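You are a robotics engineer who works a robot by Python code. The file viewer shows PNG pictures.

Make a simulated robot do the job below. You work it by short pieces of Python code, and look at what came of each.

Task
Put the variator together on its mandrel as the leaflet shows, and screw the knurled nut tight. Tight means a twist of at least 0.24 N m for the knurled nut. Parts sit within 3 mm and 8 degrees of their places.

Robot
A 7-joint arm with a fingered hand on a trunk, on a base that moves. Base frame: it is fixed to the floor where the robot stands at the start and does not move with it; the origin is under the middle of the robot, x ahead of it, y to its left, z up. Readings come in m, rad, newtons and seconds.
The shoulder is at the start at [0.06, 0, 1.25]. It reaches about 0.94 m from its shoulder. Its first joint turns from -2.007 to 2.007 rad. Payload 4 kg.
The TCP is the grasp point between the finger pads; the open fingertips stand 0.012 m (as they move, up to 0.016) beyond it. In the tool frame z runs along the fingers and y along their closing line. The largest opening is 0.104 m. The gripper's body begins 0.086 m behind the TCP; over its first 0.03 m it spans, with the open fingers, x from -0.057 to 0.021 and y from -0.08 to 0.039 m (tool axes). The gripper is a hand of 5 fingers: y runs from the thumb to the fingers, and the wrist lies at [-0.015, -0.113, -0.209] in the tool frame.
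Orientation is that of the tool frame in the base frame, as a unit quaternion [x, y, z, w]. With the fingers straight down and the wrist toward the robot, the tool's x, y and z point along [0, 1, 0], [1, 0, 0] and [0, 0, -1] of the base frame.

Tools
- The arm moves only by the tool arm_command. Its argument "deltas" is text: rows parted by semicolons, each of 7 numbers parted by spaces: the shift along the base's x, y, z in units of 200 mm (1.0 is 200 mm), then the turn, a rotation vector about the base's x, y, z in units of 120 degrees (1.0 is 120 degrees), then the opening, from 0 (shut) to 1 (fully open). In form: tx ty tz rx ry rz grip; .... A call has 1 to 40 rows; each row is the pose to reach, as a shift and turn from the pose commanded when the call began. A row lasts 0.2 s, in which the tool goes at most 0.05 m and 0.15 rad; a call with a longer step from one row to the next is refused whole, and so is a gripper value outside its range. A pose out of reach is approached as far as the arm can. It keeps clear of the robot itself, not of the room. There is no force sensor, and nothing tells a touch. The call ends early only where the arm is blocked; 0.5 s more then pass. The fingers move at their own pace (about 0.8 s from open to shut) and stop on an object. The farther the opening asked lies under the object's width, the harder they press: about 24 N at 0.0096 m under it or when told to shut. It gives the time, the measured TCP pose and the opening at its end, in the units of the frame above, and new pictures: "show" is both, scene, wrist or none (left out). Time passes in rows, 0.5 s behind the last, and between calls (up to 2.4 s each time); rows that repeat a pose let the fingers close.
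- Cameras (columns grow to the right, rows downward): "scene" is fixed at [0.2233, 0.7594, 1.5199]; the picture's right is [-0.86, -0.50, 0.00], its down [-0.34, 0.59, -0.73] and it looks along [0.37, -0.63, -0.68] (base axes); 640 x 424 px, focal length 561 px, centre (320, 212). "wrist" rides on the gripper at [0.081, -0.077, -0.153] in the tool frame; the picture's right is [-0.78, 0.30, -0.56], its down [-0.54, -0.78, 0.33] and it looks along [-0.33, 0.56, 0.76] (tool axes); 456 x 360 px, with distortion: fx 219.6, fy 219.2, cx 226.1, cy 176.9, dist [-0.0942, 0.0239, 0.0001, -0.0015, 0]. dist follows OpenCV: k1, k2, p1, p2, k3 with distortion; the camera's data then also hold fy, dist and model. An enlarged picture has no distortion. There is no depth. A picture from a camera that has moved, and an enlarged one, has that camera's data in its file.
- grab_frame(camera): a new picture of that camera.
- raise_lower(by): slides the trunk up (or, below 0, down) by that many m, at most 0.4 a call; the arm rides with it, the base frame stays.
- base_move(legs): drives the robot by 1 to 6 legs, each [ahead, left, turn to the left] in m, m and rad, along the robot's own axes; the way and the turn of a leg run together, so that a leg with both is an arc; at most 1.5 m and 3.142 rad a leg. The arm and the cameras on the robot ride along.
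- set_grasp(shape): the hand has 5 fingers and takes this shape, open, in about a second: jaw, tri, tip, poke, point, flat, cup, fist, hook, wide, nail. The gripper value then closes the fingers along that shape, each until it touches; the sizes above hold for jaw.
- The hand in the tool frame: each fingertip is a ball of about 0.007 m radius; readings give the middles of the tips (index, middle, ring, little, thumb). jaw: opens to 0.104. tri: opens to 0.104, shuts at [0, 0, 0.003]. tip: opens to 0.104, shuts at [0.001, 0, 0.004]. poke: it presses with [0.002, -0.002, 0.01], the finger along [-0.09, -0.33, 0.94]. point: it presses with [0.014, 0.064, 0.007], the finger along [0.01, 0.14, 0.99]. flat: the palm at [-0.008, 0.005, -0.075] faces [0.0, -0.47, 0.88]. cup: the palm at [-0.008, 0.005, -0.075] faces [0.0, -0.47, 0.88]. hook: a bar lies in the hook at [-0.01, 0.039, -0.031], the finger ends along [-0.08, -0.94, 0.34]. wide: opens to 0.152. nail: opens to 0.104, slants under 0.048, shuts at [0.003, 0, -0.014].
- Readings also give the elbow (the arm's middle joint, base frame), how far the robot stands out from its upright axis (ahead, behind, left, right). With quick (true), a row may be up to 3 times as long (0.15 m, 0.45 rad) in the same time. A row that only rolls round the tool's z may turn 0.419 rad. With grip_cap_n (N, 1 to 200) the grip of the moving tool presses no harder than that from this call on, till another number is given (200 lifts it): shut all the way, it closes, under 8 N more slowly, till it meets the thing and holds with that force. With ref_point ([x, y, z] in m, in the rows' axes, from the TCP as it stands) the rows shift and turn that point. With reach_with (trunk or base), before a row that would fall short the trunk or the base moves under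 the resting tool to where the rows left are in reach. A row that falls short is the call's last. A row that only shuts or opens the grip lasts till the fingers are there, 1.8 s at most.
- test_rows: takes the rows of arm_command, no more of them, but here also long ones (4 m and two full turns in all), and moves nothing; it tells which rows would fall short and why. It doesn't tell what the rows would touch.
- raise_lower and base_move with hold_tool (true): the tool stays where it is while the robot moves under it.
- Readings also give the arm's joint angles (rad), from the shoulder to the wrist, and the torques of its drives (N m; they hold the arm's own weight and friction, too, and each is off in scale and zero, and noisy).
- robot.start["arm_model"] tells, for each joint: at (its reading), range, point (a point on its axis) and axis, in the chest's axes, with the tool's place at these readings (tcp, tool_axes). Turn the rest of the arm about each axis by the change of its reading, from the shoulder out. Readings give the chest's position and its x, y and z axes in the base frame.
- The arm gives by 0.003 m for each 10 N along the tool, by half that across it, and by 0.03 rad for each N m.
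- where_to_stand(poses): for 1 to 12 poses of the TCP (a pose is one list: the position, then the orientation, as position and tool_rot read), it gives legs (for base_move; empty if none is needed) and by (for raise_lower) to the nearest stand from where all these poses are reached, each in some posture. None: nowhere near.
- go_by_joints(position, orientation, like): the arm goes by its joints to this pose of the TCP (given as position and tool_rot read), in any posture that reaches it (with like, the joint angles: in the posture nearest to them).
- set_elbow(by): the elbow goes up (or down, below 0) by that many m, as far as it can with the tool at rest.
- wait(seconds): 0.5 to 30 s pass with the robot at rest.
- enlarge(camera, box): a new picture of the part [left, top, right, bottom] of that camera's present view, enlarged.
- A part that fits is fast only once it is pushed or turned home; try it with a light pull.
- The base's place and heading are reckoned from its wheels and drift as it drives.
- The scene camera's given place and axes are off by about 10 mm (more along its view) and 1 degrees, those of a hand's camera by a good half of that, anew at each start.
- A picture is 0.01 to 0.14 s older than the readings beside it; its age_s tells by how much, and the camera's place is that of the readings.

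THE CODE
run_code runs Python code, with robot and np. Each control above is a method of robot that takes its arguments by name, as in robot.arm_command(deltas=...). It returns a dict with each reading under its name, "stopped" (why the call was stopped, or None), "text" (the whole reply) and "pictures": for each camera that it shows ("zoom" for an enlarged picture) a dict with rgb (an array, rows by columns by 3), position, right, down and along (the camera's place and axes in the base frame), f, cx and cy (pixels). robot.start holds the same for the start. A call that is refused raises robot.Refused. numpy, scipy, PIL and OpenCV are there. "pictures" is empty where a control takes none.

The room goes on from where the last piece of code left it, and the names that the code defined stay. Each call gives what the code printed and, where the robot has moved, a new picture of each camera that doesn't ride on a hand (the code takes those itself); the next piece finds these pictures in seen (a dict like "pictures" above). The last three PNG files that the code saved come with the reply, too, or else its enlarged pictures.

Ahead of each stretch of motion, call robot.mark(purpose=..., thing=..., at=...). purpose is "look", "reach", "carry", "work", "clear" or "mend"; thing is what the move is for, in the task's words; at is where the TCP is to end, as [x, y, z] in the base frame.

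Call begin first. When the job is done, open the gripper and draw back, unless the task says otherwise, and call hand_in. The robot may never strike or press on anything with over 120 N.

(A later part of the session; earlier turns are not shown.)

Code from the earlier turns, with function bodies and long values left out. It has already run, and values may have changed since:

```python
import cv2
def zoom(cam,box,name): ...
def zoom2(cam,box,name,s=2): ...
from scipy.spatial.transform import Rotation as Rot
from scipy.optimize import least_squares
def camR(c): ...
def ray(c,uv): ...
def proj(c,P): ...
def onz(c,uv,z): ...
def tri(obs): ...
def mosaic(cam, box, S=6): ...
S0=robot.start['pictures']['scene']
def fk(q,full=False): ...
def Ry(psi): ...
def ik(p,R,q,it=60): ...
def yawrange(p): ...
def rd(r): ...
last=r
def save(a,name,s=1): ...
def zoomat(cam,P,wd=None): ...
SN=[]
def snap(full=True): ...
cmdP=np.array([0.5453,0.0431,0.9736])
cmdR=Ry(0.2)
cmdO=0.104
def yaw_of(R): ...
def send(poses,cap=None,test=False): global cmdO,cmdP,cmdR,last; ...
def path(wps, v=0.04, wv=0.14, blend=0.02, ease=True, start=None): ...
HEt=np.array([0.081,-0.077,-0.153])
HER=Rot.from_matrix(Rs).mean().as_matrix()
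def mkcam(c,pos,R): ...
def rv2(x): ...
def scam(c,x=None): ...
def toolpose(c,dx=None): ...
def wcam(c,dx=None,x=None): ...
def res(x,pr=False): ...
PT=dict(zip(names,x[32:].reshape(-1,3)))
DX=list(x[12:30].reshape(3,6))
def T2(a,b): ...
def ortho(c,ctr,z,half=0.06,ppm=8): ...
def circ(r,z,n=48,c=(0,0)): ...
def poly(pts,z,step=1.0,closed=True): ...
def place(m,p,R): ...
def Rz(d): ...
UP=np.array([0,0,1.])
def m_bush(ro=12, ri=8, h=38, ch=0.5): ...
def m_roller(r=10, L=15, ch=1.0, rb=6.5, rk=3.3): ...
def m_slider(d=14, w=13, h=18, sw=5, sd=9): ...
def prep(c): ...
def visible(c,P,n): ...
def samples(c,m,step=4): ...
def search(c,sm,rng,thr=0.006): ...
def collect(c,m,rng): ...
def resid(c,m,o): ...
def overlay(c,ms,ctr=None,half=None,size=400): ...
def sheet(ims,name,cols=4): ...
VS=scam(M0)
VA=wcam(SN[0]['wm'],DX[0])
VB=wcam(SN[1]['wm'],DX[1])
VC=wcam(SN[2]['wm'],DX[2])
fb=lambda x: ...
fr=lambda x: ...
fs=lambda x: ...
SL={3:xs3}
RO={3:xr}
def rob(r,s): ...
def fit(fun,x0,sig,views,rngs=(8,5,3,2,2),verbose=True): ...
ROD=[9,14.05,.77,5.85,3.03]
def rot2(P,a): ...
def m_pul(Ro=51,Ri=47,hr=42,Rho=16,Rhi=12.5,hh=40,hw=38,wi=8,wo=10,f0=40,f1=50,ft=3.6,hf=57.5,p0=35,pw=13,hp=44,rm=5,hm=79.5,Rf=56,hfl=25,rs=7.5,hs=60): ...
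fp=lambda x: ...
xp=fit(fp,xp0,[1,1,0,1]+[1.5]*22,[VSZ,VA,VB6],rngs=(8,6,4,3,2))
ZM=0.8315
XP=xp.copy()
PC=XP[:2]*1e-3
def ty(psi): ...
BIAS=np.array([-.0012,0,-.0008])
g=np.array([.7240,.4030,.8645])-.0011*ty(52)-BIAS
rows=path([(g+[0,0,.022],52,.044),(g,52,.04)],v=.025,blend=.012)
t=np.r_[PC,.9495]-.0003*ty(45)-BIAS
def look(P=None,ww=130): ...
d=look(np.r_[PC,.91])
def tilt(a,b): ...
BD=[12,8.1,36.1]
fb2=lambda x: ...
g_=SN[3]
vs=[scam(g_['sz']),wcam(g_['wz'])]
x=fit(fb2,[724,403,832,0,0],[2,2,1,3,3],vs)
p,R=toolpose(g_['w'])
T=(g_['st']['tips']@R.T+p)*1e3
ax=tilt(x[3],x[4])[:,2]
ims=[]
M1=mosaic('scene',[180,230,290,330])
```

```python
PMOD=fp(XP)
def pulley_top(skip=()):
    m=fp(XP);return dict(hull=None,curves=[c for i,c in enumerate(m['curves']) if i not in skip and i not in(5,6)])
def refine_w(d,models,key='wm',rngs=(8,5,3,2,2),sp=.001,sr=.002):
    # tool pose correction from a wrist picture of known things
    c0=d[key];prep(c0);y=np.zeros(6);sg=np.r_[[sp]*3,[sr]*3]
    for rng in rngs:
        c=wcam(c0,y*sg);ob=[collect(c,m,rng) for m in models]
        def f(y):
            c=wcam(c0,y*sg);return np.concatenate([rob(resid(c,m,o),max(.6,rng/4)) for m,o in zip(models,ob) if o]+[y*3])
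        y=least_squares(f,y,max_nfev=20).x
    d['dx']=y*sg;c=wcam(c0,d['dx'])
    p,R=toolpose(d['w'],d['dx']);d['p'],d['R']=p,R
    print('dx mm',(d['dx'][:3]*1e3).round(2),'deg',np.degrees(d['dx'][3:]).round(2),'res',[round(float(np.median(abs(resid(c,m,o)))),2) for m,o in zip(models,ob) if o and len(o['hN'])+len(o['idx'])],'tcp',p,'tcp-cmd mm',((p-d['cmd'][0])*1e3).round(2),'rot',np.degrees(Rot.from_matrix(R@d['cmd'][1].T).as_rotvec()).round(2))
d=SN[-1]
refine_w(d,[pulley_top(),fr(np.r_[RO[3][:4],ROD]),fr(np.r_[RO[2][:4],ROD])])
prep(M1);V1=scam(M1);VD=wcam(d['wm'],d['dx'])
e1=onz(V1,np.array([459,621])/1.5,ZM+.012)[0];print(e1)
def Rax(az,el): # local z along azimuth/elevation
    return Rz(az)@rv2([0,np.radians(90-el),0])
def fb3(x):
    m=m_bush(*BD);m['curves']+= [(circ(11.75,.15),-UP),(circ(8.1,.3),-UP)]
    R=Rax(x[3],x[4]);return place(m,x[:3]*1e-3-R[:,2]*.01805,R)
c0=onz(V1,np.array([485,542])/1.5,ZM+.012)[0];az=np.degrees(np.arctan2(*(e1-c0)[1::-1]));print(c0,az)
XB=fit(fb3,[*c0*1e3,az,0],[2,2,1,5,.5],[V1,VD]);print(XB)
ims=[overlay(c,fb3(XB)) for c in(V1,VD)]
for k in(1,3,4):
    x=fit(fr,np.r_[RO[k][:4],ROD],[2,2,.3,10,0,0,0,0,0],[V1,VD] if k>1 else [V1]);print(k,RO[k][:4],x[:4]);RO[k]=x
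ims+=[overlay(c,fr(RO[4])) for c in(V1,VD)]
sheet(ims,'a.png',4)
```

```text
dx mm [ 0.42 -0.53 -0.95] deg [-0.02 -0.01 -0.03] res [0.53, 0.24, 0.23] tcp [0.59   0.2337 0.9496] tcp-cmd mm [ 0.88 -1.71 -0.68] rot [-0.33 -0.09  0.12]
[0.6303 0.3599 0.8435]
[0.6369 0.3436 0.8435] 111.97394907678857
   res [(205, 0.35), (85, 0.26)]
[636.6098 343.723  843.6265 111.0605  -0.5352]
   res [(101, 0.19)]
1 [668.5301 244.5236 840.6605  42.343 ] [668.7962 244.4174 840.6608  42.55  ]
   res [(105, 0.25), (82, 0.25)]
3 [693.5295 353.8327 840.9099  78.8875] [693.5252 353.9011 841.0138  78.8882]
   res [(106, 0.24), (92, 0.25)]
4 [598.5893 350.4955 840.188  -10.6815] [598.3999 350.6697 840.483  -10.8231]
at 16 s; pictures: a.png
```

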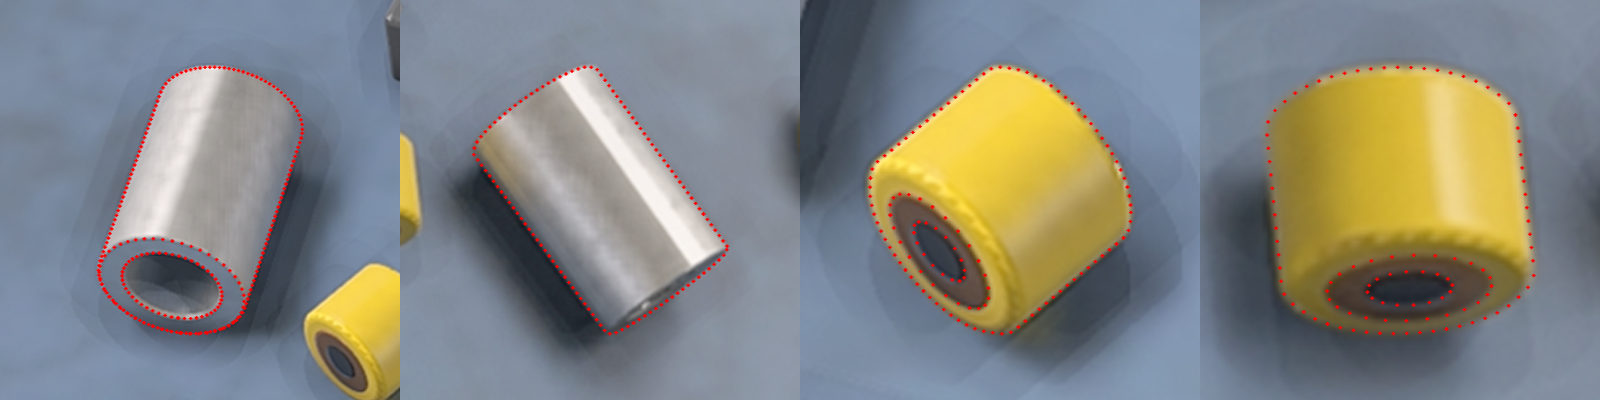

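```python
g_=SN[3];p,R=toolpose(g_['w']);cs=scam(g_['sz']);cw=wcam(g_['wz'])
for n,a,b in[('iDIP',(291,334),(432,148)),('iPIP',(237,284),(540,45)),('tIP',(484,229),(392,500))]:
    P,e=tri([(cs,a),(cw,np.array(b)/2)]);print(n,((P-p)@R*1e3).round(1),round(e[0]*1e3,1))
def onx(c,uv,p,R,x):
    d=ray(c,uv)[0]@R;o=(c['position']-p)@R;return ((o+d*(x*1e-3-o[0])/d[0])*1e3).round(1)
for n,uv,x in[('iMCP',(195,133),10),('mPIP',(175,250),-2),('ringPIP',(262,153),-17),('ringDIP',(353,107),-17),('tMCP',(495,115),0),('tbase',(440,30),0)]:print(n,onx(cs,uv,p,R,x))
d=SN[-1];cs=scam(S0);p,R=d['p'],d['R']
Z=zoom2('scene',[250,80,420,230],'a.png');cz=scam(Z)
# start pose, fully open jaw
Z0=SN[1];p1,R1=toolpose(Z0['w'],DX[1]);c1=scam(Z0['sz'])
for n,uv,x in[('iDIP',(180,273),16),('iPIP',(174,200),17),('iMCP',(226,48),10),('tIP',(560,255),8),('tMCP',(545,135),0),('ringPIP',(283,116),-17),('ringDIP',(383,116),-17)]:print('open74',n,onx(c1,uv,p1,R1,x))
im=cv2.resize(Z['rgb'],None,fx=2,fy=2,interpolation=cv2.INTER_CUBIC)
for P in[HEt,[-.015,-.113,-.209],[0,0,0]]:
    u=proj(cz,p+R@np.array(P))[0]*2;cv2.circle(im,tuple(int(v) for v in u),5,(255,0,0),-1)
save(im,'a.png');print(cz['f']*2/np.linalg.norm(p+R@HEt-cz['position'])*1e-3,'px/mm')
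```

```text
iDIP [16.6 23.6 -9.2] 0.1
iPIP [ 17.2  31.5 -32.5] 0.2
tIP [  8.8 -27.7 -17.7] 0.0
iMCP [ 10.   29.7 -78.6]
mPIP [ -2.   44.3 -30.5]
ringPIP [-17.   18.7 -39.8]
ringDIP [-17.   -5.4 -46.5]
tMCP [  0.  -37.7 -46.9]
tbase [  0.  -30.4 -79.9]
open74 iDIP [ 16.   47.7 -12. ]
open74 iPIP [ 17.   46.5 -36.9]
open74 iMCP [ 10.   30.6 -80. ]
open74 tIP [  8.  -49.9 -18.3]
open74 tMCP [  0.  -45.9 -50.5]
open74 ringPIP [-17.   24.5 -38.9]
open74 ringDIP [-17.   -1.7 -40.6]
4.432905233562145 px/mm
at 16 s; pictures: a.png
```

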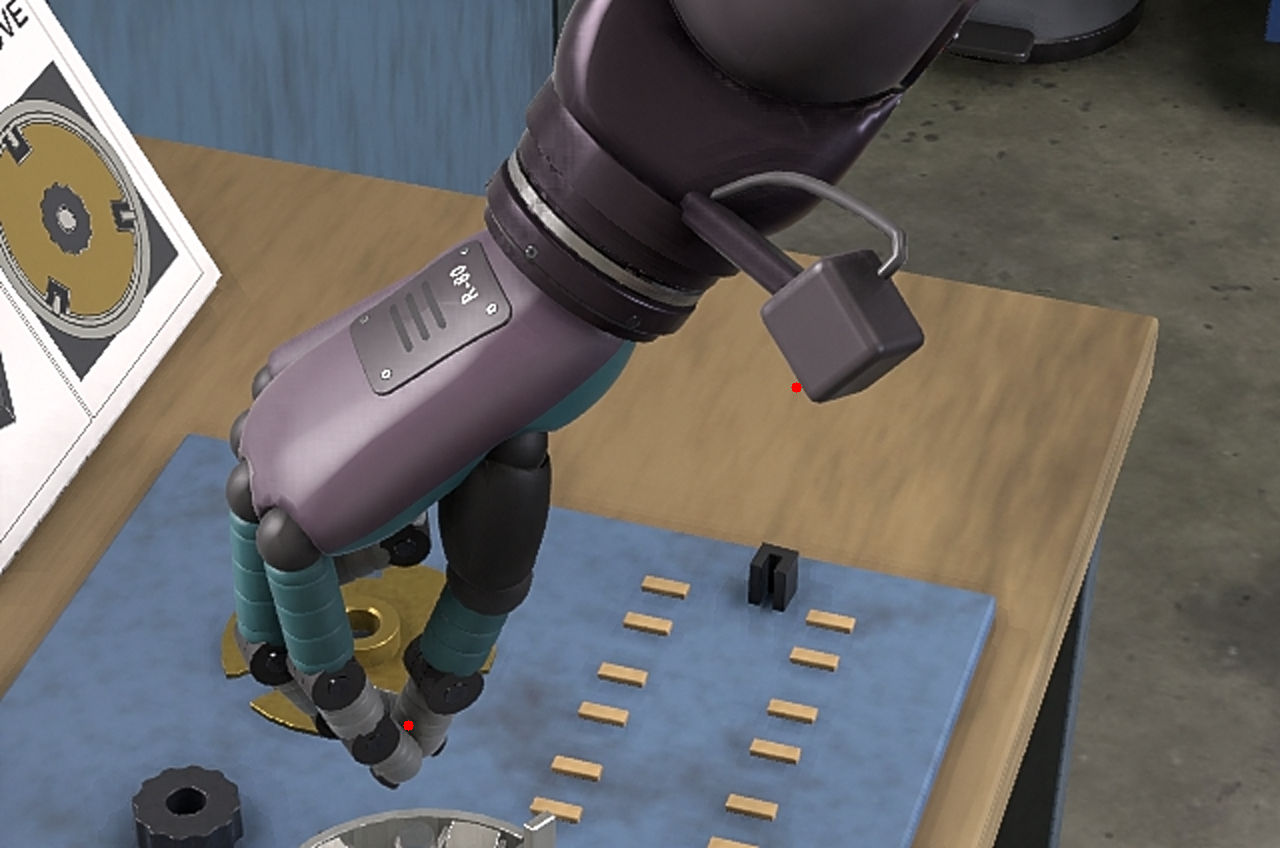

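```python
from scipy.spatial import cKDTree
def caps(pts):
    out=[]
    for a,b in zip(pts[:-1],pts[1:]):
        a,b=np.array(a,float),np.array(b,float);n=int(np.linalg.norm(b[:3]-a[:3])/2)+2
        out.append(a+(b-a)*np.linspace(0,1,n)[:,None])
    return np.concatenate(out)
def hand(op,shape='tip'):
    t=op*500+7;H={}
    H['thumb']=caps([(0,-t,3,7.2),(0,-t-11+.15*max(t-15,0),-18,9),(0,-38-.28*max(t-17,0),-48,11),(0,-35,-85,15)])
    fing=lambda x,xm:caps([(x,t,3.5,7.2),(x,t+9-.18*max(t-15,0),-10,8.5),(x*.7+xm*.3,32+.5*(t-15),-33,9.5),(xm,30,-79,9.5)])
    curl=lambda x,dz:caps([(x-3,30,-79+dz,9.5),(x,21,-39+dz,9.5),(x,-4,-43+dz,8.5),(x,-7,-58+dz,7.2)])
    H['index']=fing(1 if shape=='tip' else 9,8)
    H['middle']=curl(-10,0) if shape=='tip' else fing(-9,-11)
    H['ring']=curl(-26,-1);H['little']=curl(-41,-7)
    H['palm']=np.concatenate([caps([(x,25,-85,14),(x*.7-4,-45,-125,18)]) for x in(8,-8,-25,-44)])
    H['wrist']=caps([(-15,-60,-140,32),(-15,-113,-209,50)])
    H['cam']=np.array([[85,-84,-163,24.]])
    return H
def grid_cyl(r,z0,z1,c=(0,0)): return np.concatenate([circ(r,z,max(12,int(r*5)),c) for z in np.linspace(z0,z1,max(2,int((z1-z0)/1.5)))])
def grid_box(a,b):
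    G=np.stack(np.meshgrid(*[np.linspace(a[i],b[i],max(2,int((b[i]-a[i])/1.2)+1)) for i in range(3)],indexing='ij'),-1).reshape(-1,3)
    return G[((G==np.array(a))|(G==np.array(b))).any(1)]
def solid_cyl(r,z0,z1): return np.concatenate([grid_cyl(r,z0,z1)]+[circ(q,z,max(8,int(q*5))) for q in np.arange(0,r,1.5) for z in(z0,z1)])
def pul_cloud():
    P=[solid_cyl(57,24,29),grid_cyl(51,26,42),grid_cyl(47.5,29,42),circ(49,42,200),grid_cyl(16,29,39),circ(14,39,60),solid_cyl(7.5,30,63.5),solid_cyl(6,63.5,80.2),grid_box((-55,-55,0),(55,55,15))]
    for k in range(6):
        for s in(1,-1):P.append(rot2(grid_box((18,s*8.9-1,29),(47,s*8.9+1,38)),30+60*k))
    for k in range(3):P+=[rot2(grid_box((35,-6.5,29),(49,6.5,44)),120*k),rot2(grid_box((40.5,-1.6,44),(50,1.6,57.3)),120*k)]
    return rot2(np.concatenate(P),XP[3])+XP[:3]
OBS={'pulley':pul_cloud()}
RCL=solid_cyl(9,-7,7)[:,[0,2,1]];SCL=grid_box((-6.5,-6.5,0),(6.5,6.5,17))
for k,x in RO.items():OBS['r%d'%k]=rot2(RCL,x[3])+x[:3]
for k,x in SL.items():OBS['s%d'%k]=rot2(SCL,x[3])+x[:3]
OBS['nut']=solid_cyl(17,0,14.5)+[697.3,200.4,831.5];OBS['plate']=np.r_[solid_cyl(46,0,3),solid_cyl(14,0,12)]+[699.3,98.8,831.5]
def bar(a,b,w,h):
    a,b=[onz(VS,u,ZM+h*1e-3)[0]*1e3 for u in(a,b)];L=np.linalg.norm(b-a);az=np.degrees(np.arctan2(*(b-a)[1::-1]))
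    return rot2(grid_box((0,-w/2,-h),(L,w/2,0)),az)+a
OBS['bar1']=bar((722,1025),(944,1084),6,8);OBS['bar2']=bar((632,1185),(864,1248),6,8)
OBS['stops']=np.concatenate([bar((974,830),(1115,864),10,8),bar((1352,689),(1310,790),10,8),bar((920,625),(893,688),10,8)])
for i in range(6):
    for n in'fn':OBS['strip'+n+str(i)]=rot2(grid_box((-7.5,-3,-2),(7.5,3,0)),11.4)+PT[n+str(i)]*1e3
lf=[tri([(VS,(308,702)),(VB,(594,346))])[0],tri([(scam(S0),(261,130)),(VA,(806,394))])[0],tri([(scam(S0),(36,112)),(VC,(924,403))])[0]]
A_,B_=lf[0]*1e3,lf[1]*1e3
Cc=tri([(scam(S0),(181,4)),(VA,(1150,-30))])[0];print(lf,Cc)
nrm=Rz(11.4)@np.array([np.cos(np.radians(55)),0,np.sin(np.radians(55))]);print(proj(scam(S0),[(A_+nrm*L)*1e-3 for L in(200,250,300)]))
TREES={}
def clear(p,R,op,shape='tip',skip=(),top=4):
    out=[]
    for hn,S in hand(op,shape).items():
        W=S[:,:3]@R.T+np.array(p)*1e3
        out.append((round(float((W[:,2]-S[:,3]).min()-ZM*1e3),1),hn,'mat'))
        for on,P in OBS.items():
            if on in skip:continue
            if TREES.get(on,(None,))[0] is not P:TREES[on]=(P,cKDTree(P))
            out.append((round(float((TREES[on][1].query(W)[0]-S[:,3]).min()),1),hn,on))
    return sorted(out)[:top]
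def RT(psi,th,pitch=0): # th>0: the index (+x) side goes down
    R=Ry(psi);return R@rv2([0,-np.radians(th),0])@rv2([np.radians(pitch),0,0])
print(RT(21,30)[:,0])
a=ty(111);bc=XB[:3]*1e-3
for th in(45,40,35,30,-25,-30,-35,-40):
    for al in(0,4):
        R=RT(21,th);p=bc+a*al*1e-3*np.sign(th)-R[:,2]*.0033
        print(th,al,clear(p,R,.032))
```

```text
[array([0.7927, 0.3419, 0.8235]), array([ 0.8698, -0.067 ,  0.826 ]), array([0.7873, 0.4328, 1.0716])] [ 1.0068 -0.0343  1.0946]
[[ 74.7915 172.6265]
 [ 50.5353 147.5763]
 [ 25.0752 121.2827]]
[-0.3104  0.8085 -0.5   ]
45 0 [(-1.7, 'thumb', 'r4'), (4.1, 'index', 'mat'), (5.1, 'thumb', 'mat'), (18.0, 'index', 'r3')]
45 4 [(-3.0, 'thumb', 'r4'), (4.1, 'index', 'mat'), (5.1, 'thumb', 'mat'), (20.3, 'index', 'r3')]
40 0 [(-0.8, 'thumb', 'r4'), (4.1, 'index', 'mat'), (5.2, 'thumb', 'mat'), (17.7, 'index', 'r3')]
40 4 [(-2.3, 'thumb', 'r4'), (4.1, 'index', 'mat'), (5.2, 'thumb', 'mat'), (20.0, 'index', 'r3')]
35 0 [(0.1, 'thumb', 'r4'), (4.2, 'index', 'mat'), (5.2, 'thumb', 'mat'), (17.3, 'index', 'r3')]
35 4 [(-1.6, 'thumb', 'r4'), (4.2, 'index', 'mat'), (5.2, 'thumb', 'mat'), (19.6, 'index', 'r3')]
30 0 [(0.9, 'thumb', 'r4'), (4.3, 'index', 'mat'), (5.2, 'thumb', 'mat'), (16.9, 'index', 'r3')]
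30 4 [(-1.1, 'thumb', 'r4'), (4.3, 'index', 'mat'), (5.2, 'thumb', 'mat'), (19.2, 'index', 'r3')]
-25 0 [(4.5, 'thumb', 'r4'), (5.2, 'index', 'mat'), (5.2, 'thumb', 'mat'), (11.8, 'index', 'r3')]
-25 4 [(5.2, 'index', 'mat'), (5.2, 'thumb', 'mat'), (8.0, 'thumb', 'r4'), (10.9, 'index', 'r3')]
-30 0 [(4.5, 'thumb', 'r4'), (5.2, 'thumb', 'mat'), (5.3, 'index', 'mat'), (11.4, 'index', 'r3')]
-30 4 [(5.2, 'thumb', 'mat'), (5.3, 'index', 'mat'), (8.0, 'thumb', 'r4'), (10.5, 'index', 'r3')]
-35 0 [(4.6, 'thumb', 'r4'), (5.2, 'thumb', 'mat'), (5.3, 'index', 'mat'), (10.8, 'index', 'r3')]
-35 4 [(5.2, 'thumb', 'mat'), (5.3, 'index', 'mat'), (8.0, 'thumb', 'r4'), (9.1, 'thumb', 'pulley')]
-40 0 [(4.6, 'thumb', 'r4'), (5.2, 'thumb', 'mat'), (5.4, 'index', 'mat'), (7.9, 'thumb', 'pulley')]
-40 4 [(5.2, 'thumb', 'mat'), (5.4, 'index', 'mat'), (5.4, 'thumb', 'pulley'), (8.0, 'thumb', 'r4')]
at 16 s; pictures: none, as the robot has not moved
```

```python
def occl(c,p,R,op,shape,P):
    S=np.concatenate(list(hand(op,shape).values()));W=S[:,:3]@R.T*1e-3+p;r=S[:,3]*1e-3
    D=c['position']-P;L=np.linalg.norm(D,axis=1);D/=L[:,None]
    V=W[None]-P[:,None];t=np.clip((V*D[:,None]).sum(2),0,L[:,None]-.06)
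    return (np.linalg.norm(V-t[...,None]*D[:,None],axis=2)<r).any(1)
chest=np.array([.0973,.188,1.161])
for psi in(-30,0,21,60,80,100,120,140):
    R=RT(psi,65);p=np.r_[PC,.937]
    bot=circ(.012,.917,24,PC);top=circ(.012,.953,24,PC)
    q,e=ik(p-chest,R,rd(last)['q'],300)
    print(psi,'hidden bottom %.2f top %.2f'%(occl(VS,p,R,.022,'tri',bot).mean(),occl(VS,p,R,.022,'tri',top).mean()),q.round(2),round(e,4),clear(np.r_[PC,.895],R,.036,'tri',top=2))
R=RT(21,-25);p=bc-a*.002-R[:,2]*.0035+[0,0,.0005]
print(clear(p,R,.034,'tri',top=6))
print(send(path([(p+[0,0,.04],R,.04),(p,R,.034),(p+[0,0,.04],R,.034),(np.r_[PC,.937],RT(120,65),.034)],wv=.14),test=True))
```

```text
-30 hidden bottom 0.92 top 0.00 [-0.7   1.08 -0.21  1.49 -0.91  1.38  1.23] 0.0001 [(-0.6, 'index', 'pulley'), (4.8, 'thumb', 'pulley')]
0 hidden bottom 0.88 top 0.32 [-1.4   1.32 -0.97  1.88 -0.54  0.53  0.97] 0.0001 [(-0.2, 'index', 'pulley'), (10.3, 'thumb', 'pulley')]
21 hidden bottom 1.00 top 1.00 [-1.64  1.6  -1.16  2.13 -0.27 -0.03  0.78] 0.0 [(7.2, 'index', 'pulley'), (10.5, 'thumb', 'pulley')]
60 hidden bottom 1.00 top 1.00 [-1.2   1.38 -0.92  2.4   0.16 -1.26 -0.24] 0.0 [(8.9, 'index', 'pulley'), (8.9, 'thumb', 'pulley')]
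80 hidden bottom 1.00 top 0.64 [-0.68  1.17 -0.78  2.37 -0.37 -1.68 -0.7 ] 0.0 [(4.0, 'index', 'pulley'), (5.6, 'thumb', 'pulley')]
100 hidden bottom 1.00 top 0.32 [-0.44  1.17 -0.81  2.22 -0.87 -1.83 -0.88] 0.0 [(-3.1, 'index', 'pulley'), (5.1, 'thumb', 'pulley')]
120 hidden bottom 0.84 top 0.00 [ 0.24  0.91 -0.18  2.   -1.62 -1.38 -1.05] 0.0 [(-0.2, 'index', 'pulley'), (10.3, 'thumb', 'pulley')]
140 hidden bottom 0.60 top 0.00 [ 0.67  1.02  0.35  1.74 -2.3  -1.21 -0.76] 0.0 [(7.1, 'index', 'pulley'), (10.5, 'thumb', 'pulley')]
[(1.6, 'middle', 'mat'), (5.9, 'thumb', 'mat'), (6.0, 'thumb', 'r4'), (8.5, 'middle', 'r3'), (9.2, 'index', 'mat'), (14.6, 'index', 'r3')]
every row is in reach
fingertips at the last pose, as now bent (base frame): [[0.584, 0.24, 0.927], [0.592, 0.242, 0.942], [0.549, 0.206, 0.986], [0.549, 0.206, 0.998], [0.591, 0.234, 0.935]]
at 16 s; pictures: scene
```

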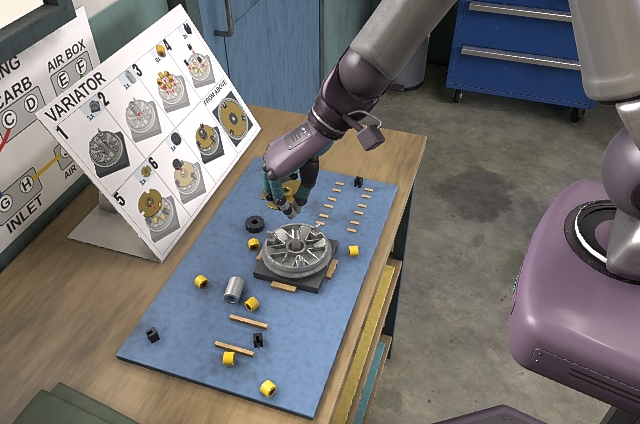

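```python
def path(wps,v=0.04,wv=0.135,blend=0.02,acc=0.3,start=None,ov=.02):
    # wps: (p,R|yaw|None,opening|None[,speed of this leg in m/row]); acc: speed change per row as share of full speed
    s0=start or (cmdP,cmdR,cmdO)
    P=[np.array(s0[0],float)];Rs=[s0[1]];O=[s0[2]];V=[]
    for w in wps:
        p,R,o=w[:3];P.append(np.array(p,float));Rs.append(Rs[-1] if R is None else(Ry(R) if np.isscalar(R) else R));O.append(O[-1] if o is None else o);V.append(w[3] if len(w)>3 else v)
    Q=[Rot.from_matrix(R).as_quat() for R in Rs]
    for i in range(1,len(Q)):
        if Q[i]@Q[i-1]<0:Q[i]=-Q[i]
    X=np.c_[np.array(P),np.array(Q),O];pts=[X[0]];vs=[]
    def line(A,B,vv):
        for t in np.linspace(0,1,41)[1:]:pts.append(A+(B-A)*t);vs.append(vv)
    cur=X[0]
    for i in range(1,len(X)-1):
        a=min(.48,blend/max(np.linalg.norm(X[i,:3]-X[i-1,:3]),1e-6));b=min(.48,blend/max(np.linalg.norm(X[i+1,:3]-X[i,:3]),1e-6))
        A=X[i]+(X[i-1]-X[i])*a;B=X[i]+(X[i+1]-X[i])*b;line(cur,A,V[i-1])
        for t in np.linspace(0,1,21)[1:]:pts.append((1-t)**2*A+2*t*(1-t)*X[i]+t*t*B);vs.append(V[i-1]**(1-t)*V[i]**t)
        cur=B
    line(cur,X[-1],V[-1]);pts=np.array(pts);vs=np.array(vs);pts[:,3:7]/=np.linalg.norm(pts[:,3:7],axis=1,keepdims=True)
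    D=np.diff(pts,axis=0);dl=np.linalg.norm(D[:,:3],axis=1);da=2*np.linalg.norm(D[:,3:7],axis=1);do=abs(D[:,7])
    ds=np.maximum(np.maximum(dl/.045,da/wv),do/ov)+1e-9
    um=np.minimum(1,ds/np.maximum(dl/vs,1e-12));u=np.r_[0,np.minimum(um[1:],um[:-1]),0]
    for i in range(1,len(u)):u[i]=min(u[i],np.sqrt(u[i-1]**2+2*acc*ds[i-1]))
    for i in range(len(u)-2,-1,-1):u[i]=min(u[i],np.sqrt(u[i+1]**2+2*acc*ds[i]))
    T=np.r_[0,np.cumsum(2*ds/(u[1:]+u[:-1]))];n=max(1,int(np.ceil(T[-1]-.02)))
    tt=np.arange(1,n+1)/n*T[-1];Y=np.array([np.interp(tt,T,pts[:,k]) for k in range(8)]).T
    out=[(y[:3],Rot.from_quat(y[3:7]).as_matrix(),y[7]) for y in Y];out[-1]=(P[-1],Rs[-1],O[-1])
    return out
def pclear(rows,shape,skip=(),minop=0):
    c=[(clear(p,R,max(o,minop),shape,skip,1)[0],i) for i,(p,R,o) in enumerate(rows)];return min(c)
BIAS=np.array([0,-.0007,-.0009])
R=RT(21,-25);g=bc-a*.002-R[:,2]*.0035+[0,0,.0005]-.0005*ty(21)-BIAS
rows=path([(g+[0,0,.075],R,.038),(g,R,.034,.015)],blend=.035)
print(len(rows),pclear(rows[:-2],'tri'))
robot.mark(purpose='mend',thing='variator bush',at=g.tolist())
send(rows+[(g,R,.034),(g,R,0.0)],cap=20)
print(last['fingertips'])
d=look();save(d['sz']['rgb'],'a.png',1.5);save(d['wz']['rgb'],'b.png',2)
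```

```text
12 ((15.6, 'thumb', 'r4'), 9)
rows 14 t 20.2 stop None p [0.6373 0.3411 0.8479] err mm [-0.1  0.1 -0.3] rot err deg [ 0.04 -0.26  0.13] yaw 21.1 op 0.016
[[0.0091, 0.0158, 0.005], [-0.0079, 0.0168, 0.0035], [-0.0253, -0.0067, -0.0583], [-0.0358, -0.0072, -0.0634], [-0.0011, -0.0153, 0.0035]]
at 20 s; pictures: scene, a.png, b.png
```

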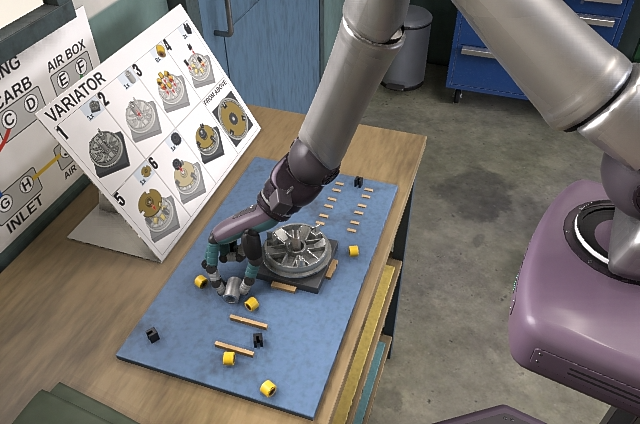

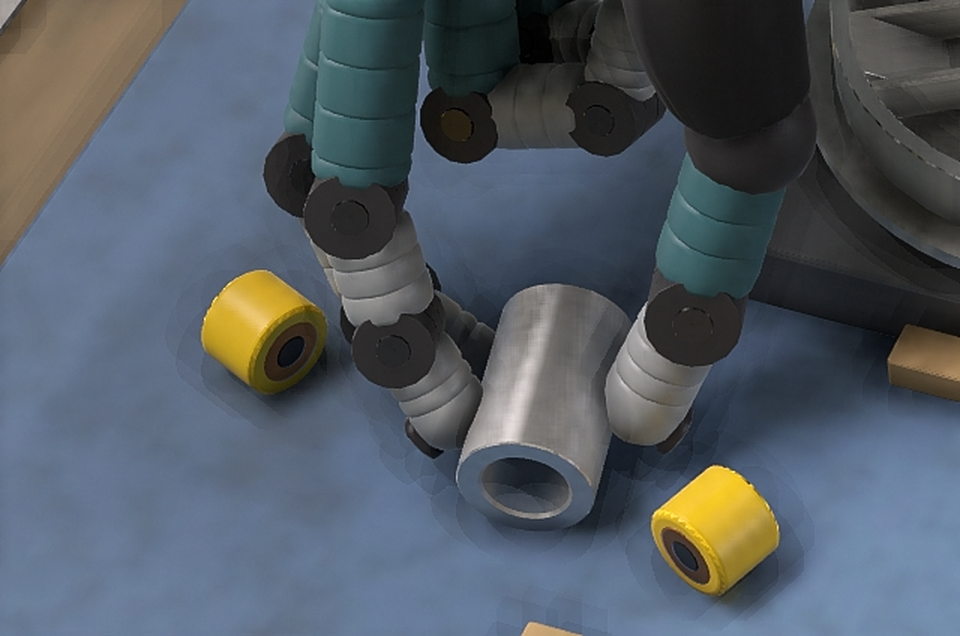

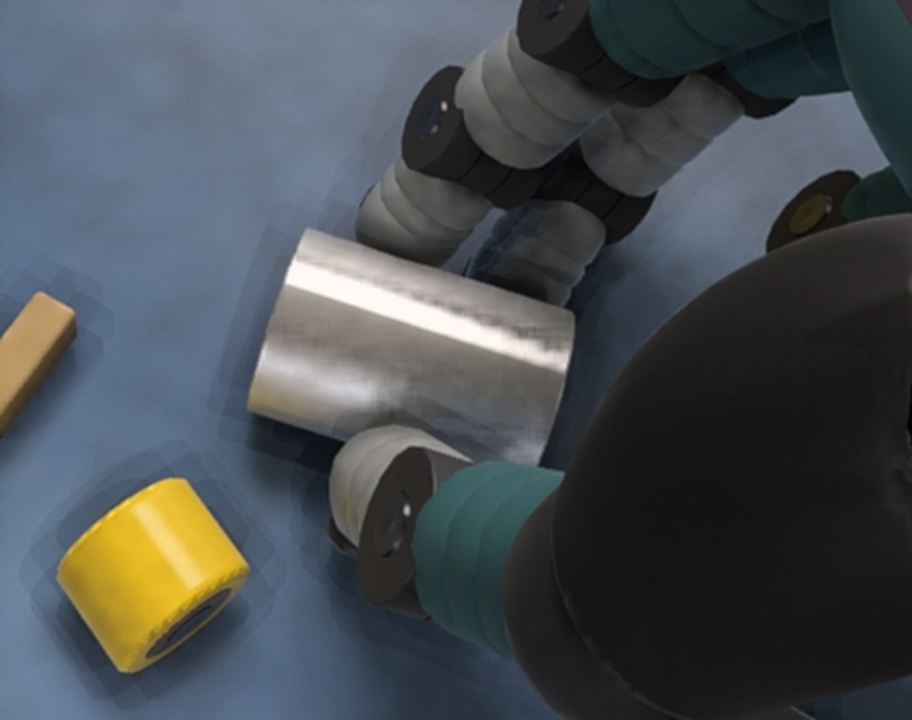

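```python
def inhand(d,fun,x0,sig,useS=True):
    vs=([scam(d['sz'])] if useS else [])+[wcam(d['wz'],d.get('dx'))]
    x=fit(fun,x0,sig,vs);return x,vs
d1=SN[-1];x1,vs=inhand(d1,fb3,XB,[2,2,1,3,3]);p,R=toolpose(d1['w']);print(x1,(x1[:3]*1e-3-p)@R*1e3,Rax(*x1[3:])[:,2]@R)
robot.mark(purpose='mend',thing='variator bush',at=(cmdP+[0,0,.025]).tolist())
send(path([(cmdP+[0,0,.025],None,0,.008)]))
print(last['fingertips'])
d=look();x2,vs=inhand(d,fb3,x1+[0,0,25,0,0],[2,2,2,5,5]);p,R=toolpose(d['w']);print(x2,(x2[:3]*1e-3-p)@R*1e3,Rax(*x2[3:])[:,2]@R)
sheet([overlay(c,fb3(x2),size=600) for c in vs],'a.png',2)
```

```text
res [(190, 0.47), (79, 0.55)]
[637.3558 344.9089 843.8694 112.9515   0.118 ] [1.4661 0.5674 5.0752] [ 0.9072 -0.029   0.4197]
rows 4 t 21.5 stop None p [0.6353 0.3409 0.8696] err mm [-2.1 -0.1 -3.6] rot err deg [-0.09  0.1   0.31] yaw 21.3 op 0.0153
[[0.009, 0.0147, 0.0049], [-0.0088, 0.0166, 0.004], [-0.0249, -0.0045, -0.0645], [-0.037, -0.0044, -0.0703], [-0.0003, -0.0162, 0.0033]]
   res [(133, 0.68), (75, 0.8)]
[638.3219 344.5226 868.3731 111.3659  -4.083 ] [1.8486 2.5138 2.6218] [ 0.8752 -0.0015  0.4838]
at 22 s; pictures: scene, a.png
```

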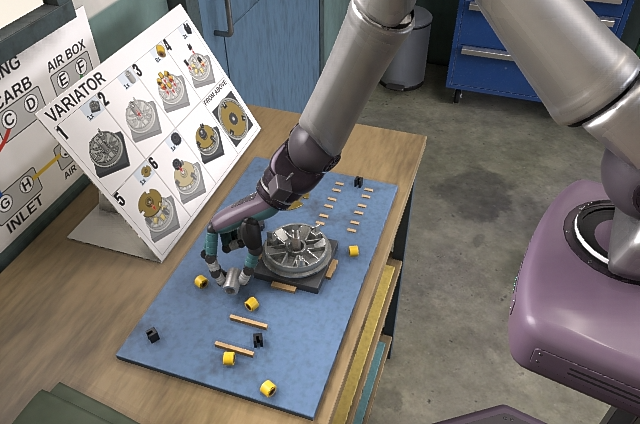

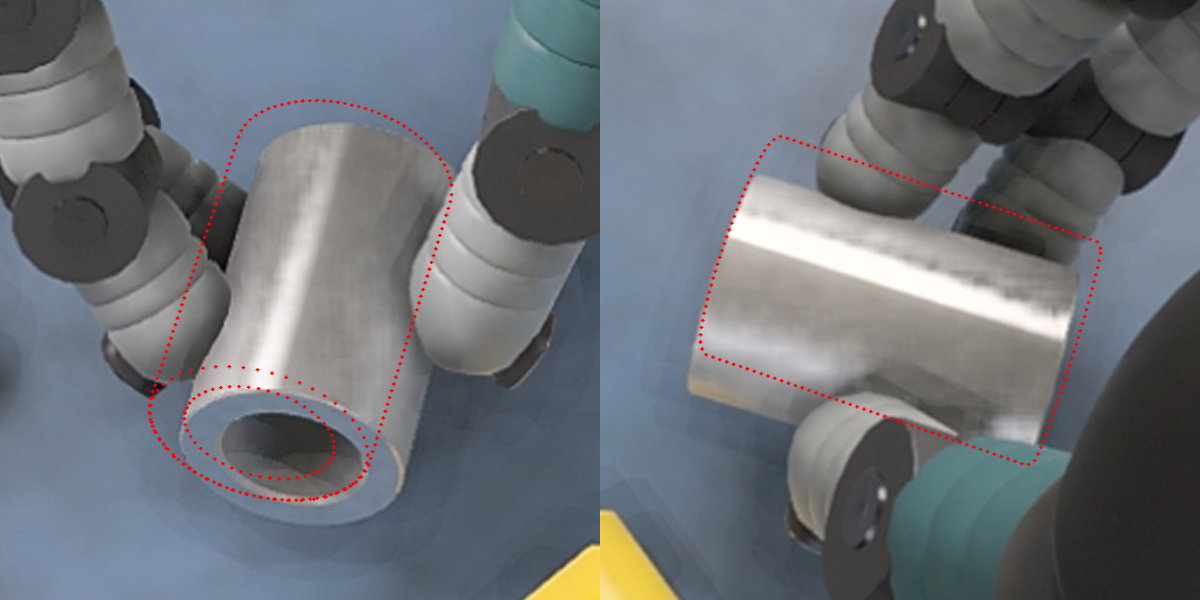

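```python
def score(m,views,rng=2):
    s=0
    for c in views:
        sm=samples(c,m);E,N,ok=search(c,sm,rng);U=np.array([q[2] for q in sm])
        s+=np.mean(ok*np.exp(-((E-U)**2).sum(1)/1.5))
    return s/len(views)
def mfit(fun,x0,sig,views,n=12,seed=0,rngs=(10,6,3,2)):
    rs=np.random.RandomState(seed);best=None;x0=np.array(x0,float);sig=np.array(sig,float)
    for i in range(n):
        x=fit(fun,x0+(rs.randn(len(x0))*sig*.8 if i else 0),sig*2,views,rngs,False);s=score(fun(x),views)
        if best is None or s>best[0]:best=(s,x)
    print('   score %.2f'%best[0]);return best[1]
p,R=toolpose(d['w'])
x2=mfit(fb3,[*(p*1e3+R@[1.5,.5,5]),112,0],[1.5,1.5,1.5,2,3],vs);print(x2,(x2[:3]*1e-3-p)@R*1e3,Rax(*x2[3:])[:,2]@R,p)
sheet([overlay(c,fb3(x2),size=600) for c in vs],'a.png',2)
print(d1['st']['tau'],d['st']['tau']);print(last['text'])
```

```text
score 0.64
[635.9748 343.7546 864.9453 113.6834  -4.5385] [0.531  0.0503 5.7909] [ 0.8705 -0.0418  0.4904] [0.637 0.341 0.87 ]
[  0.44 -21.44   0.34  -1.77  -0.09  -0.26  -0.05] [  0.25 -24.67   0.76  -3.88   0.22  -1.16   0.08]
time_s: 21.5
position: [0.6353, 0.3409, 0.8696]
tool_rot: [0.551, 0.806, 0.121, -0.179]
opening: 0.0153
shape: tri
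fingertips: [[0.009, 0.0147, 0.0049], [-0.0088, 0.0166, 0.004], [-0.0249, -0.0045, -0.0645], [-0.037, -0.0044, -0.0703], [-0.0003, -0.0162, 0.0033]]
joint angles: [-0.058, 0.899, -0.026, 1.841, -1.3, -0.578, 1.246]
joint torques: [0.25, -24.67, 0.76, -3.88, 0.22, -1.16, 0.08]
elbow: [0.4294, 0.2048, 1.3784]
joints allow a turn about the tool's z of: [3.491, -5.585]
trunk travel left (down, up): [-0.74, 0.25]
robot x, y, heading: [0.0969, 0.1855, 0.004]
stands out: [0.604, 0.276, 0.276, 0.276]
chest position: [0.0977, 0.1886, 1.1594]
chest axes: [[1.0, 0.0029, -0.0018], [-0.0029, 1.0, -0.0008], [0.0017, 0.0008, 1.0]]
at 22 s; pictures: a.png
```

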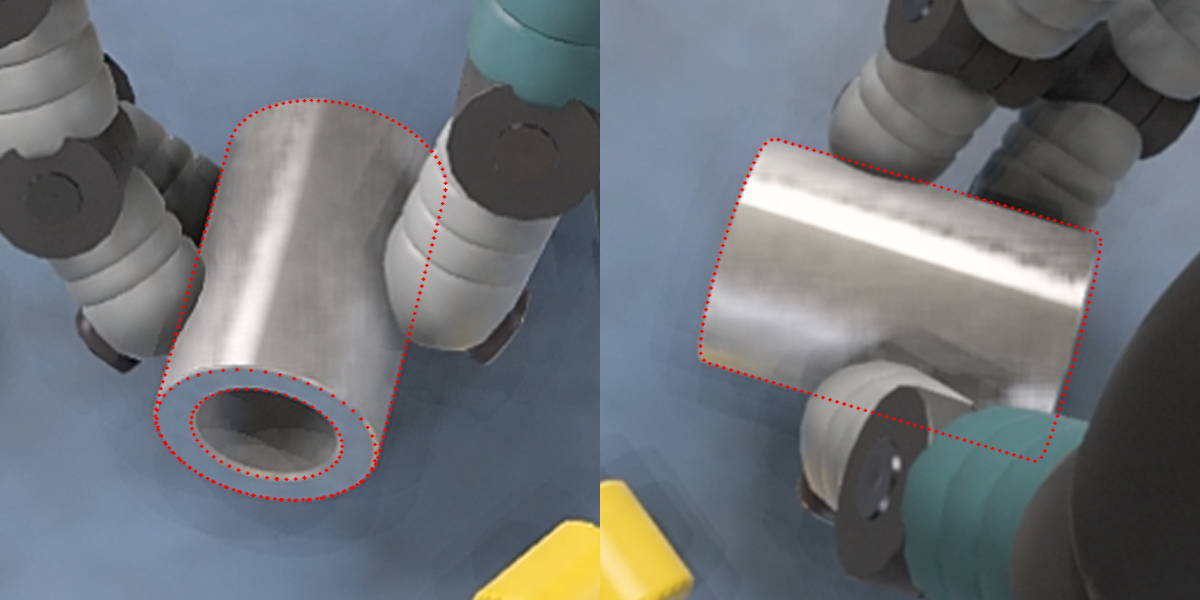

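```python
R1=RT(75,58);p1=np.array([.634,.335,.915])
rows=path([(p1,R1,0,.02)],wv=.14,acc=.4)
print(len(rows),pclear(rows,'tri',minop=.018))
robot.mark(purpose='mend',thing='variator bush',at=p1.tolist())
send(rows);print(last['fingertips'])
d=look();p,R=toolpose(d['w'])
def fbh(x,p,R): # bush in the tool frame: centre (mm), angle about y, angle out of the x-z plane
    m=m_bush(*BD);m['curves']+= [(circ(11.75,.15),-UP),(circ(8.1,.3),-UP)]
    al,be=np.radians(x[3:5]);ax=-np.array([np.cos(al)*np.cos(be),np.sin(be),np.sin(al)*np.cos(be)])
    e1=np.cross([0,1,0],ax);e1/=np.linalg.norm(e1);Rb=R@np.c_[e1,np.cross(ax,e1),ax]
    return place(m,p+R@x[:3]*1e-3-Rb[:,2]*.01805,Rb)
vs=[scam(d['sz']),wcam(d['wz'])]
xh=mfit(lambda x:fbh(x,p,R),[.5,0,5.8,31,-2],[1.5,1,1.5,4,2],vs[1:]);print(xh)
sheet([overlay(c,fbh(xh,p,R),size=600) for c in vs],'a.png',2)
```

```text
15 ((24.1, 'thumb', 'r4'), 0)
rows 15 t 25.1 stop None p [0.6346 0.3344 0.9134] err mm [ 0.6 -0.6 -1.6] rot err deg [-0.03 -0.04 -0.12] yaw 74.9 op 0.0149
[[0.009, 0.0147, 0.0049], [-0.0069, 0.0167, 0.0038], [-0.0249, -0.0037, -0.0652], [-0.037, -0.0044, -0.0703], [-0.0003, -0.0162, 0.0033]]
   score 0.72
[-0.1755  1.3894  9.3534 29.5904 -3.3448]
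at 25 s; pictures: scene, a.png
```

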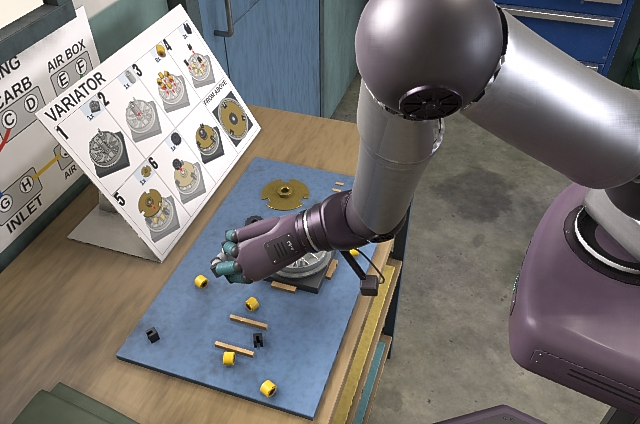

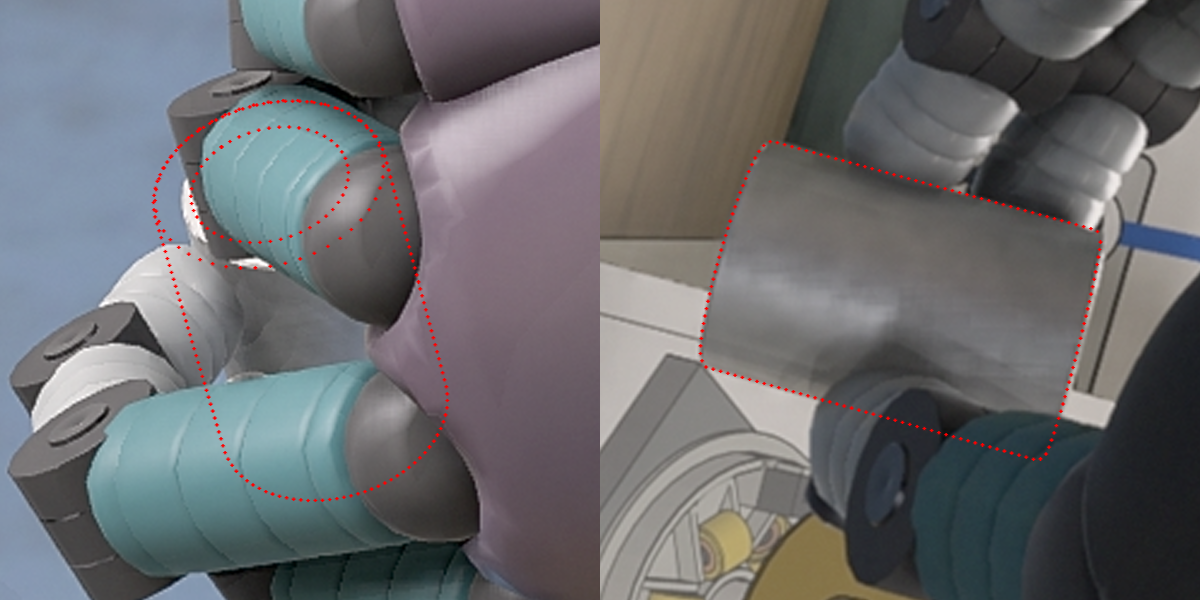

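```python
def handview(d,key='wz',f=1100,size=500,ctr=(0,0,.004)):
    c=d[key];u=(np.array(ctr)-HEt)@HER;u=u[:2]/u[2]
    k=f/c['f'];A=np.array([[k,0,size/2-k*(c['cx']+c['f']*u[0])],[0,k,size/2-k*(c['cy']+c['f']*u[1])]])
    return cv2.warpAffine((255*(c['rgb']/255.)**.7).astype(np.uint8),A,(size,size),flags=cv2.INTER_CUBIC)
ims=[handview(q,f=1500) for q in SN[-3:]]
ed=[cv2.Canny(cv2.GaussianBlur(i,(0,0),2),15,35) for i in ims]
ims.append(np.stack(ed,-1));sheet(ims,'a.png',2)
for q in SN[-3:]:
    p,R=toolpose(q['w']);print(mfit(lambda x:fbh(x,p,R),[.5,0,5.8,29,-2],[1.5,1,1.5,4,2],[wcam(q['wz'])],n=5))
```

```text
score 0.76
[ 0.8672  0.8771  6.2884 25.6398 -3.3074]
   score 0.68
[-0.1783  0.8173  7.9738 28.3955 -2.1368]
   score 0.72
[-0.131   1.3491  9.229  29.7882 -3.4425]
at 25 s; pictures: a.png
```

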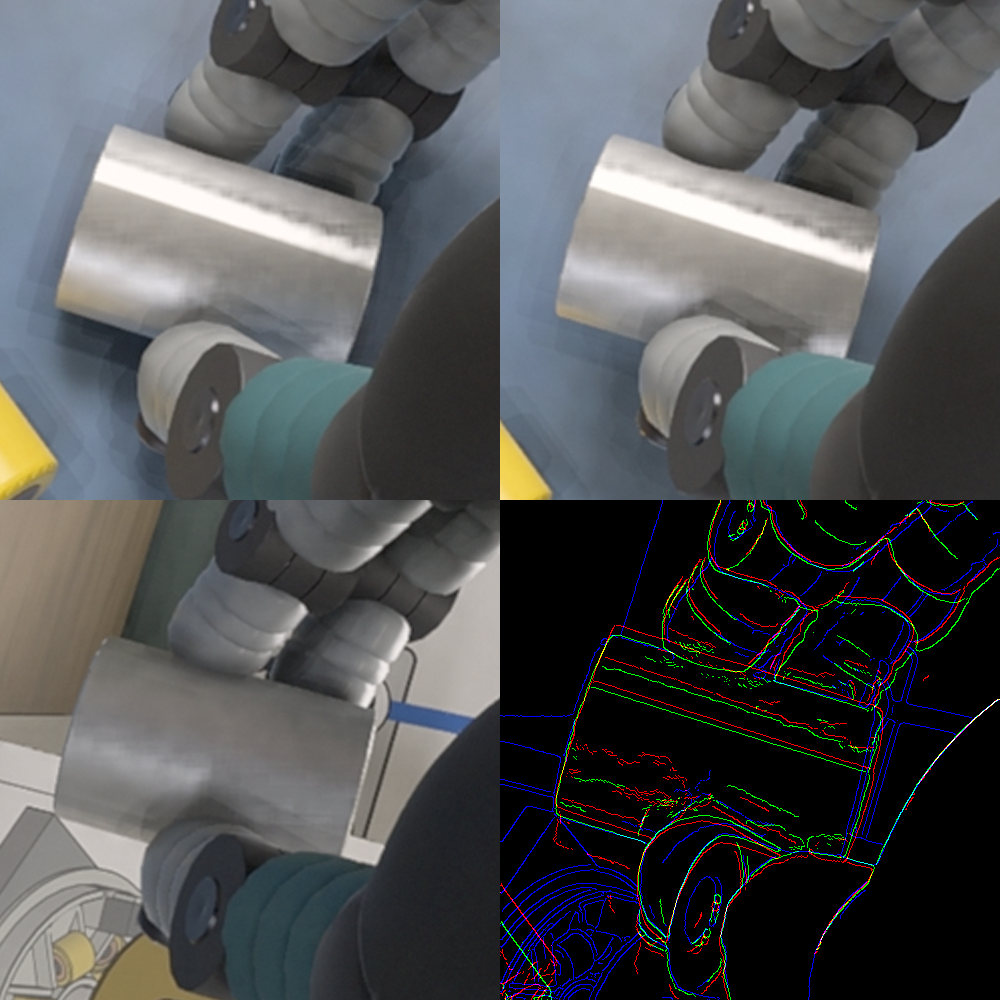

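```python
def align(a,b):
    a=a/np.linalg.norm(a);b=b/np.linalg.norm(b);v=np.cross(a,b);s=np.linalg.norm(v)
    return np.eye(3) if s<1e-9 else rv2(v/s*np.arctan2(s,a@b))
xh=np.array([.5,.1,6.0,29.5,-2.5]);al,be=np.radians(xh[3:]);axh=-np.array([np.cos(al)*np.cos(be),np.sin(be),np.sin(al)*np.cos(be)])
R=RT(140,60.5);R=align(R@axh,UP)@R
t=np.r_[PC,.9355]-R@xh[:3]*1e-3-np.array([0,-.0007,-.0015])
rows=path([([.615,.29,.955],RT(108,60),0),(t+[0,0,.004],R,0),(t,R,0)],v=.025,wv=.14,blend=.03,acc=.4)
print(len(rows),pclear(rows,'tri',minop=.018))
robot.mark(purpose='carry',thing='variator bush',at=[PC[0],PC[1],.9])
send(rows);print(last['fingertips'])
d=look(np.r_[PC,.915]);save(d['sz']['rgb'],'a.png',1.5);save(d['wm']['rgb'],'b.png',1.5)
```

```text
11 ((16.0, 'index', 'pulley'), 10)
rows 11 t 27.8 stop None p [0.5843 0.232  0.94  ] err mm [-0.8 -0.4 -0.4] rot err deg [-0.12  0.04 -0.06] yaw 139.9 op 0.0146
[[0.009, 0.0147, 0.0049], [-0.0088, 0.0165, 0.0041], [-0.0249, -0.0037, -0.0652], [-0.037, -0.0044, -0.0703], [0.0007, -0.0158, 0.0029]]
at 28 s; pictures: scene, a.png, b.png
```

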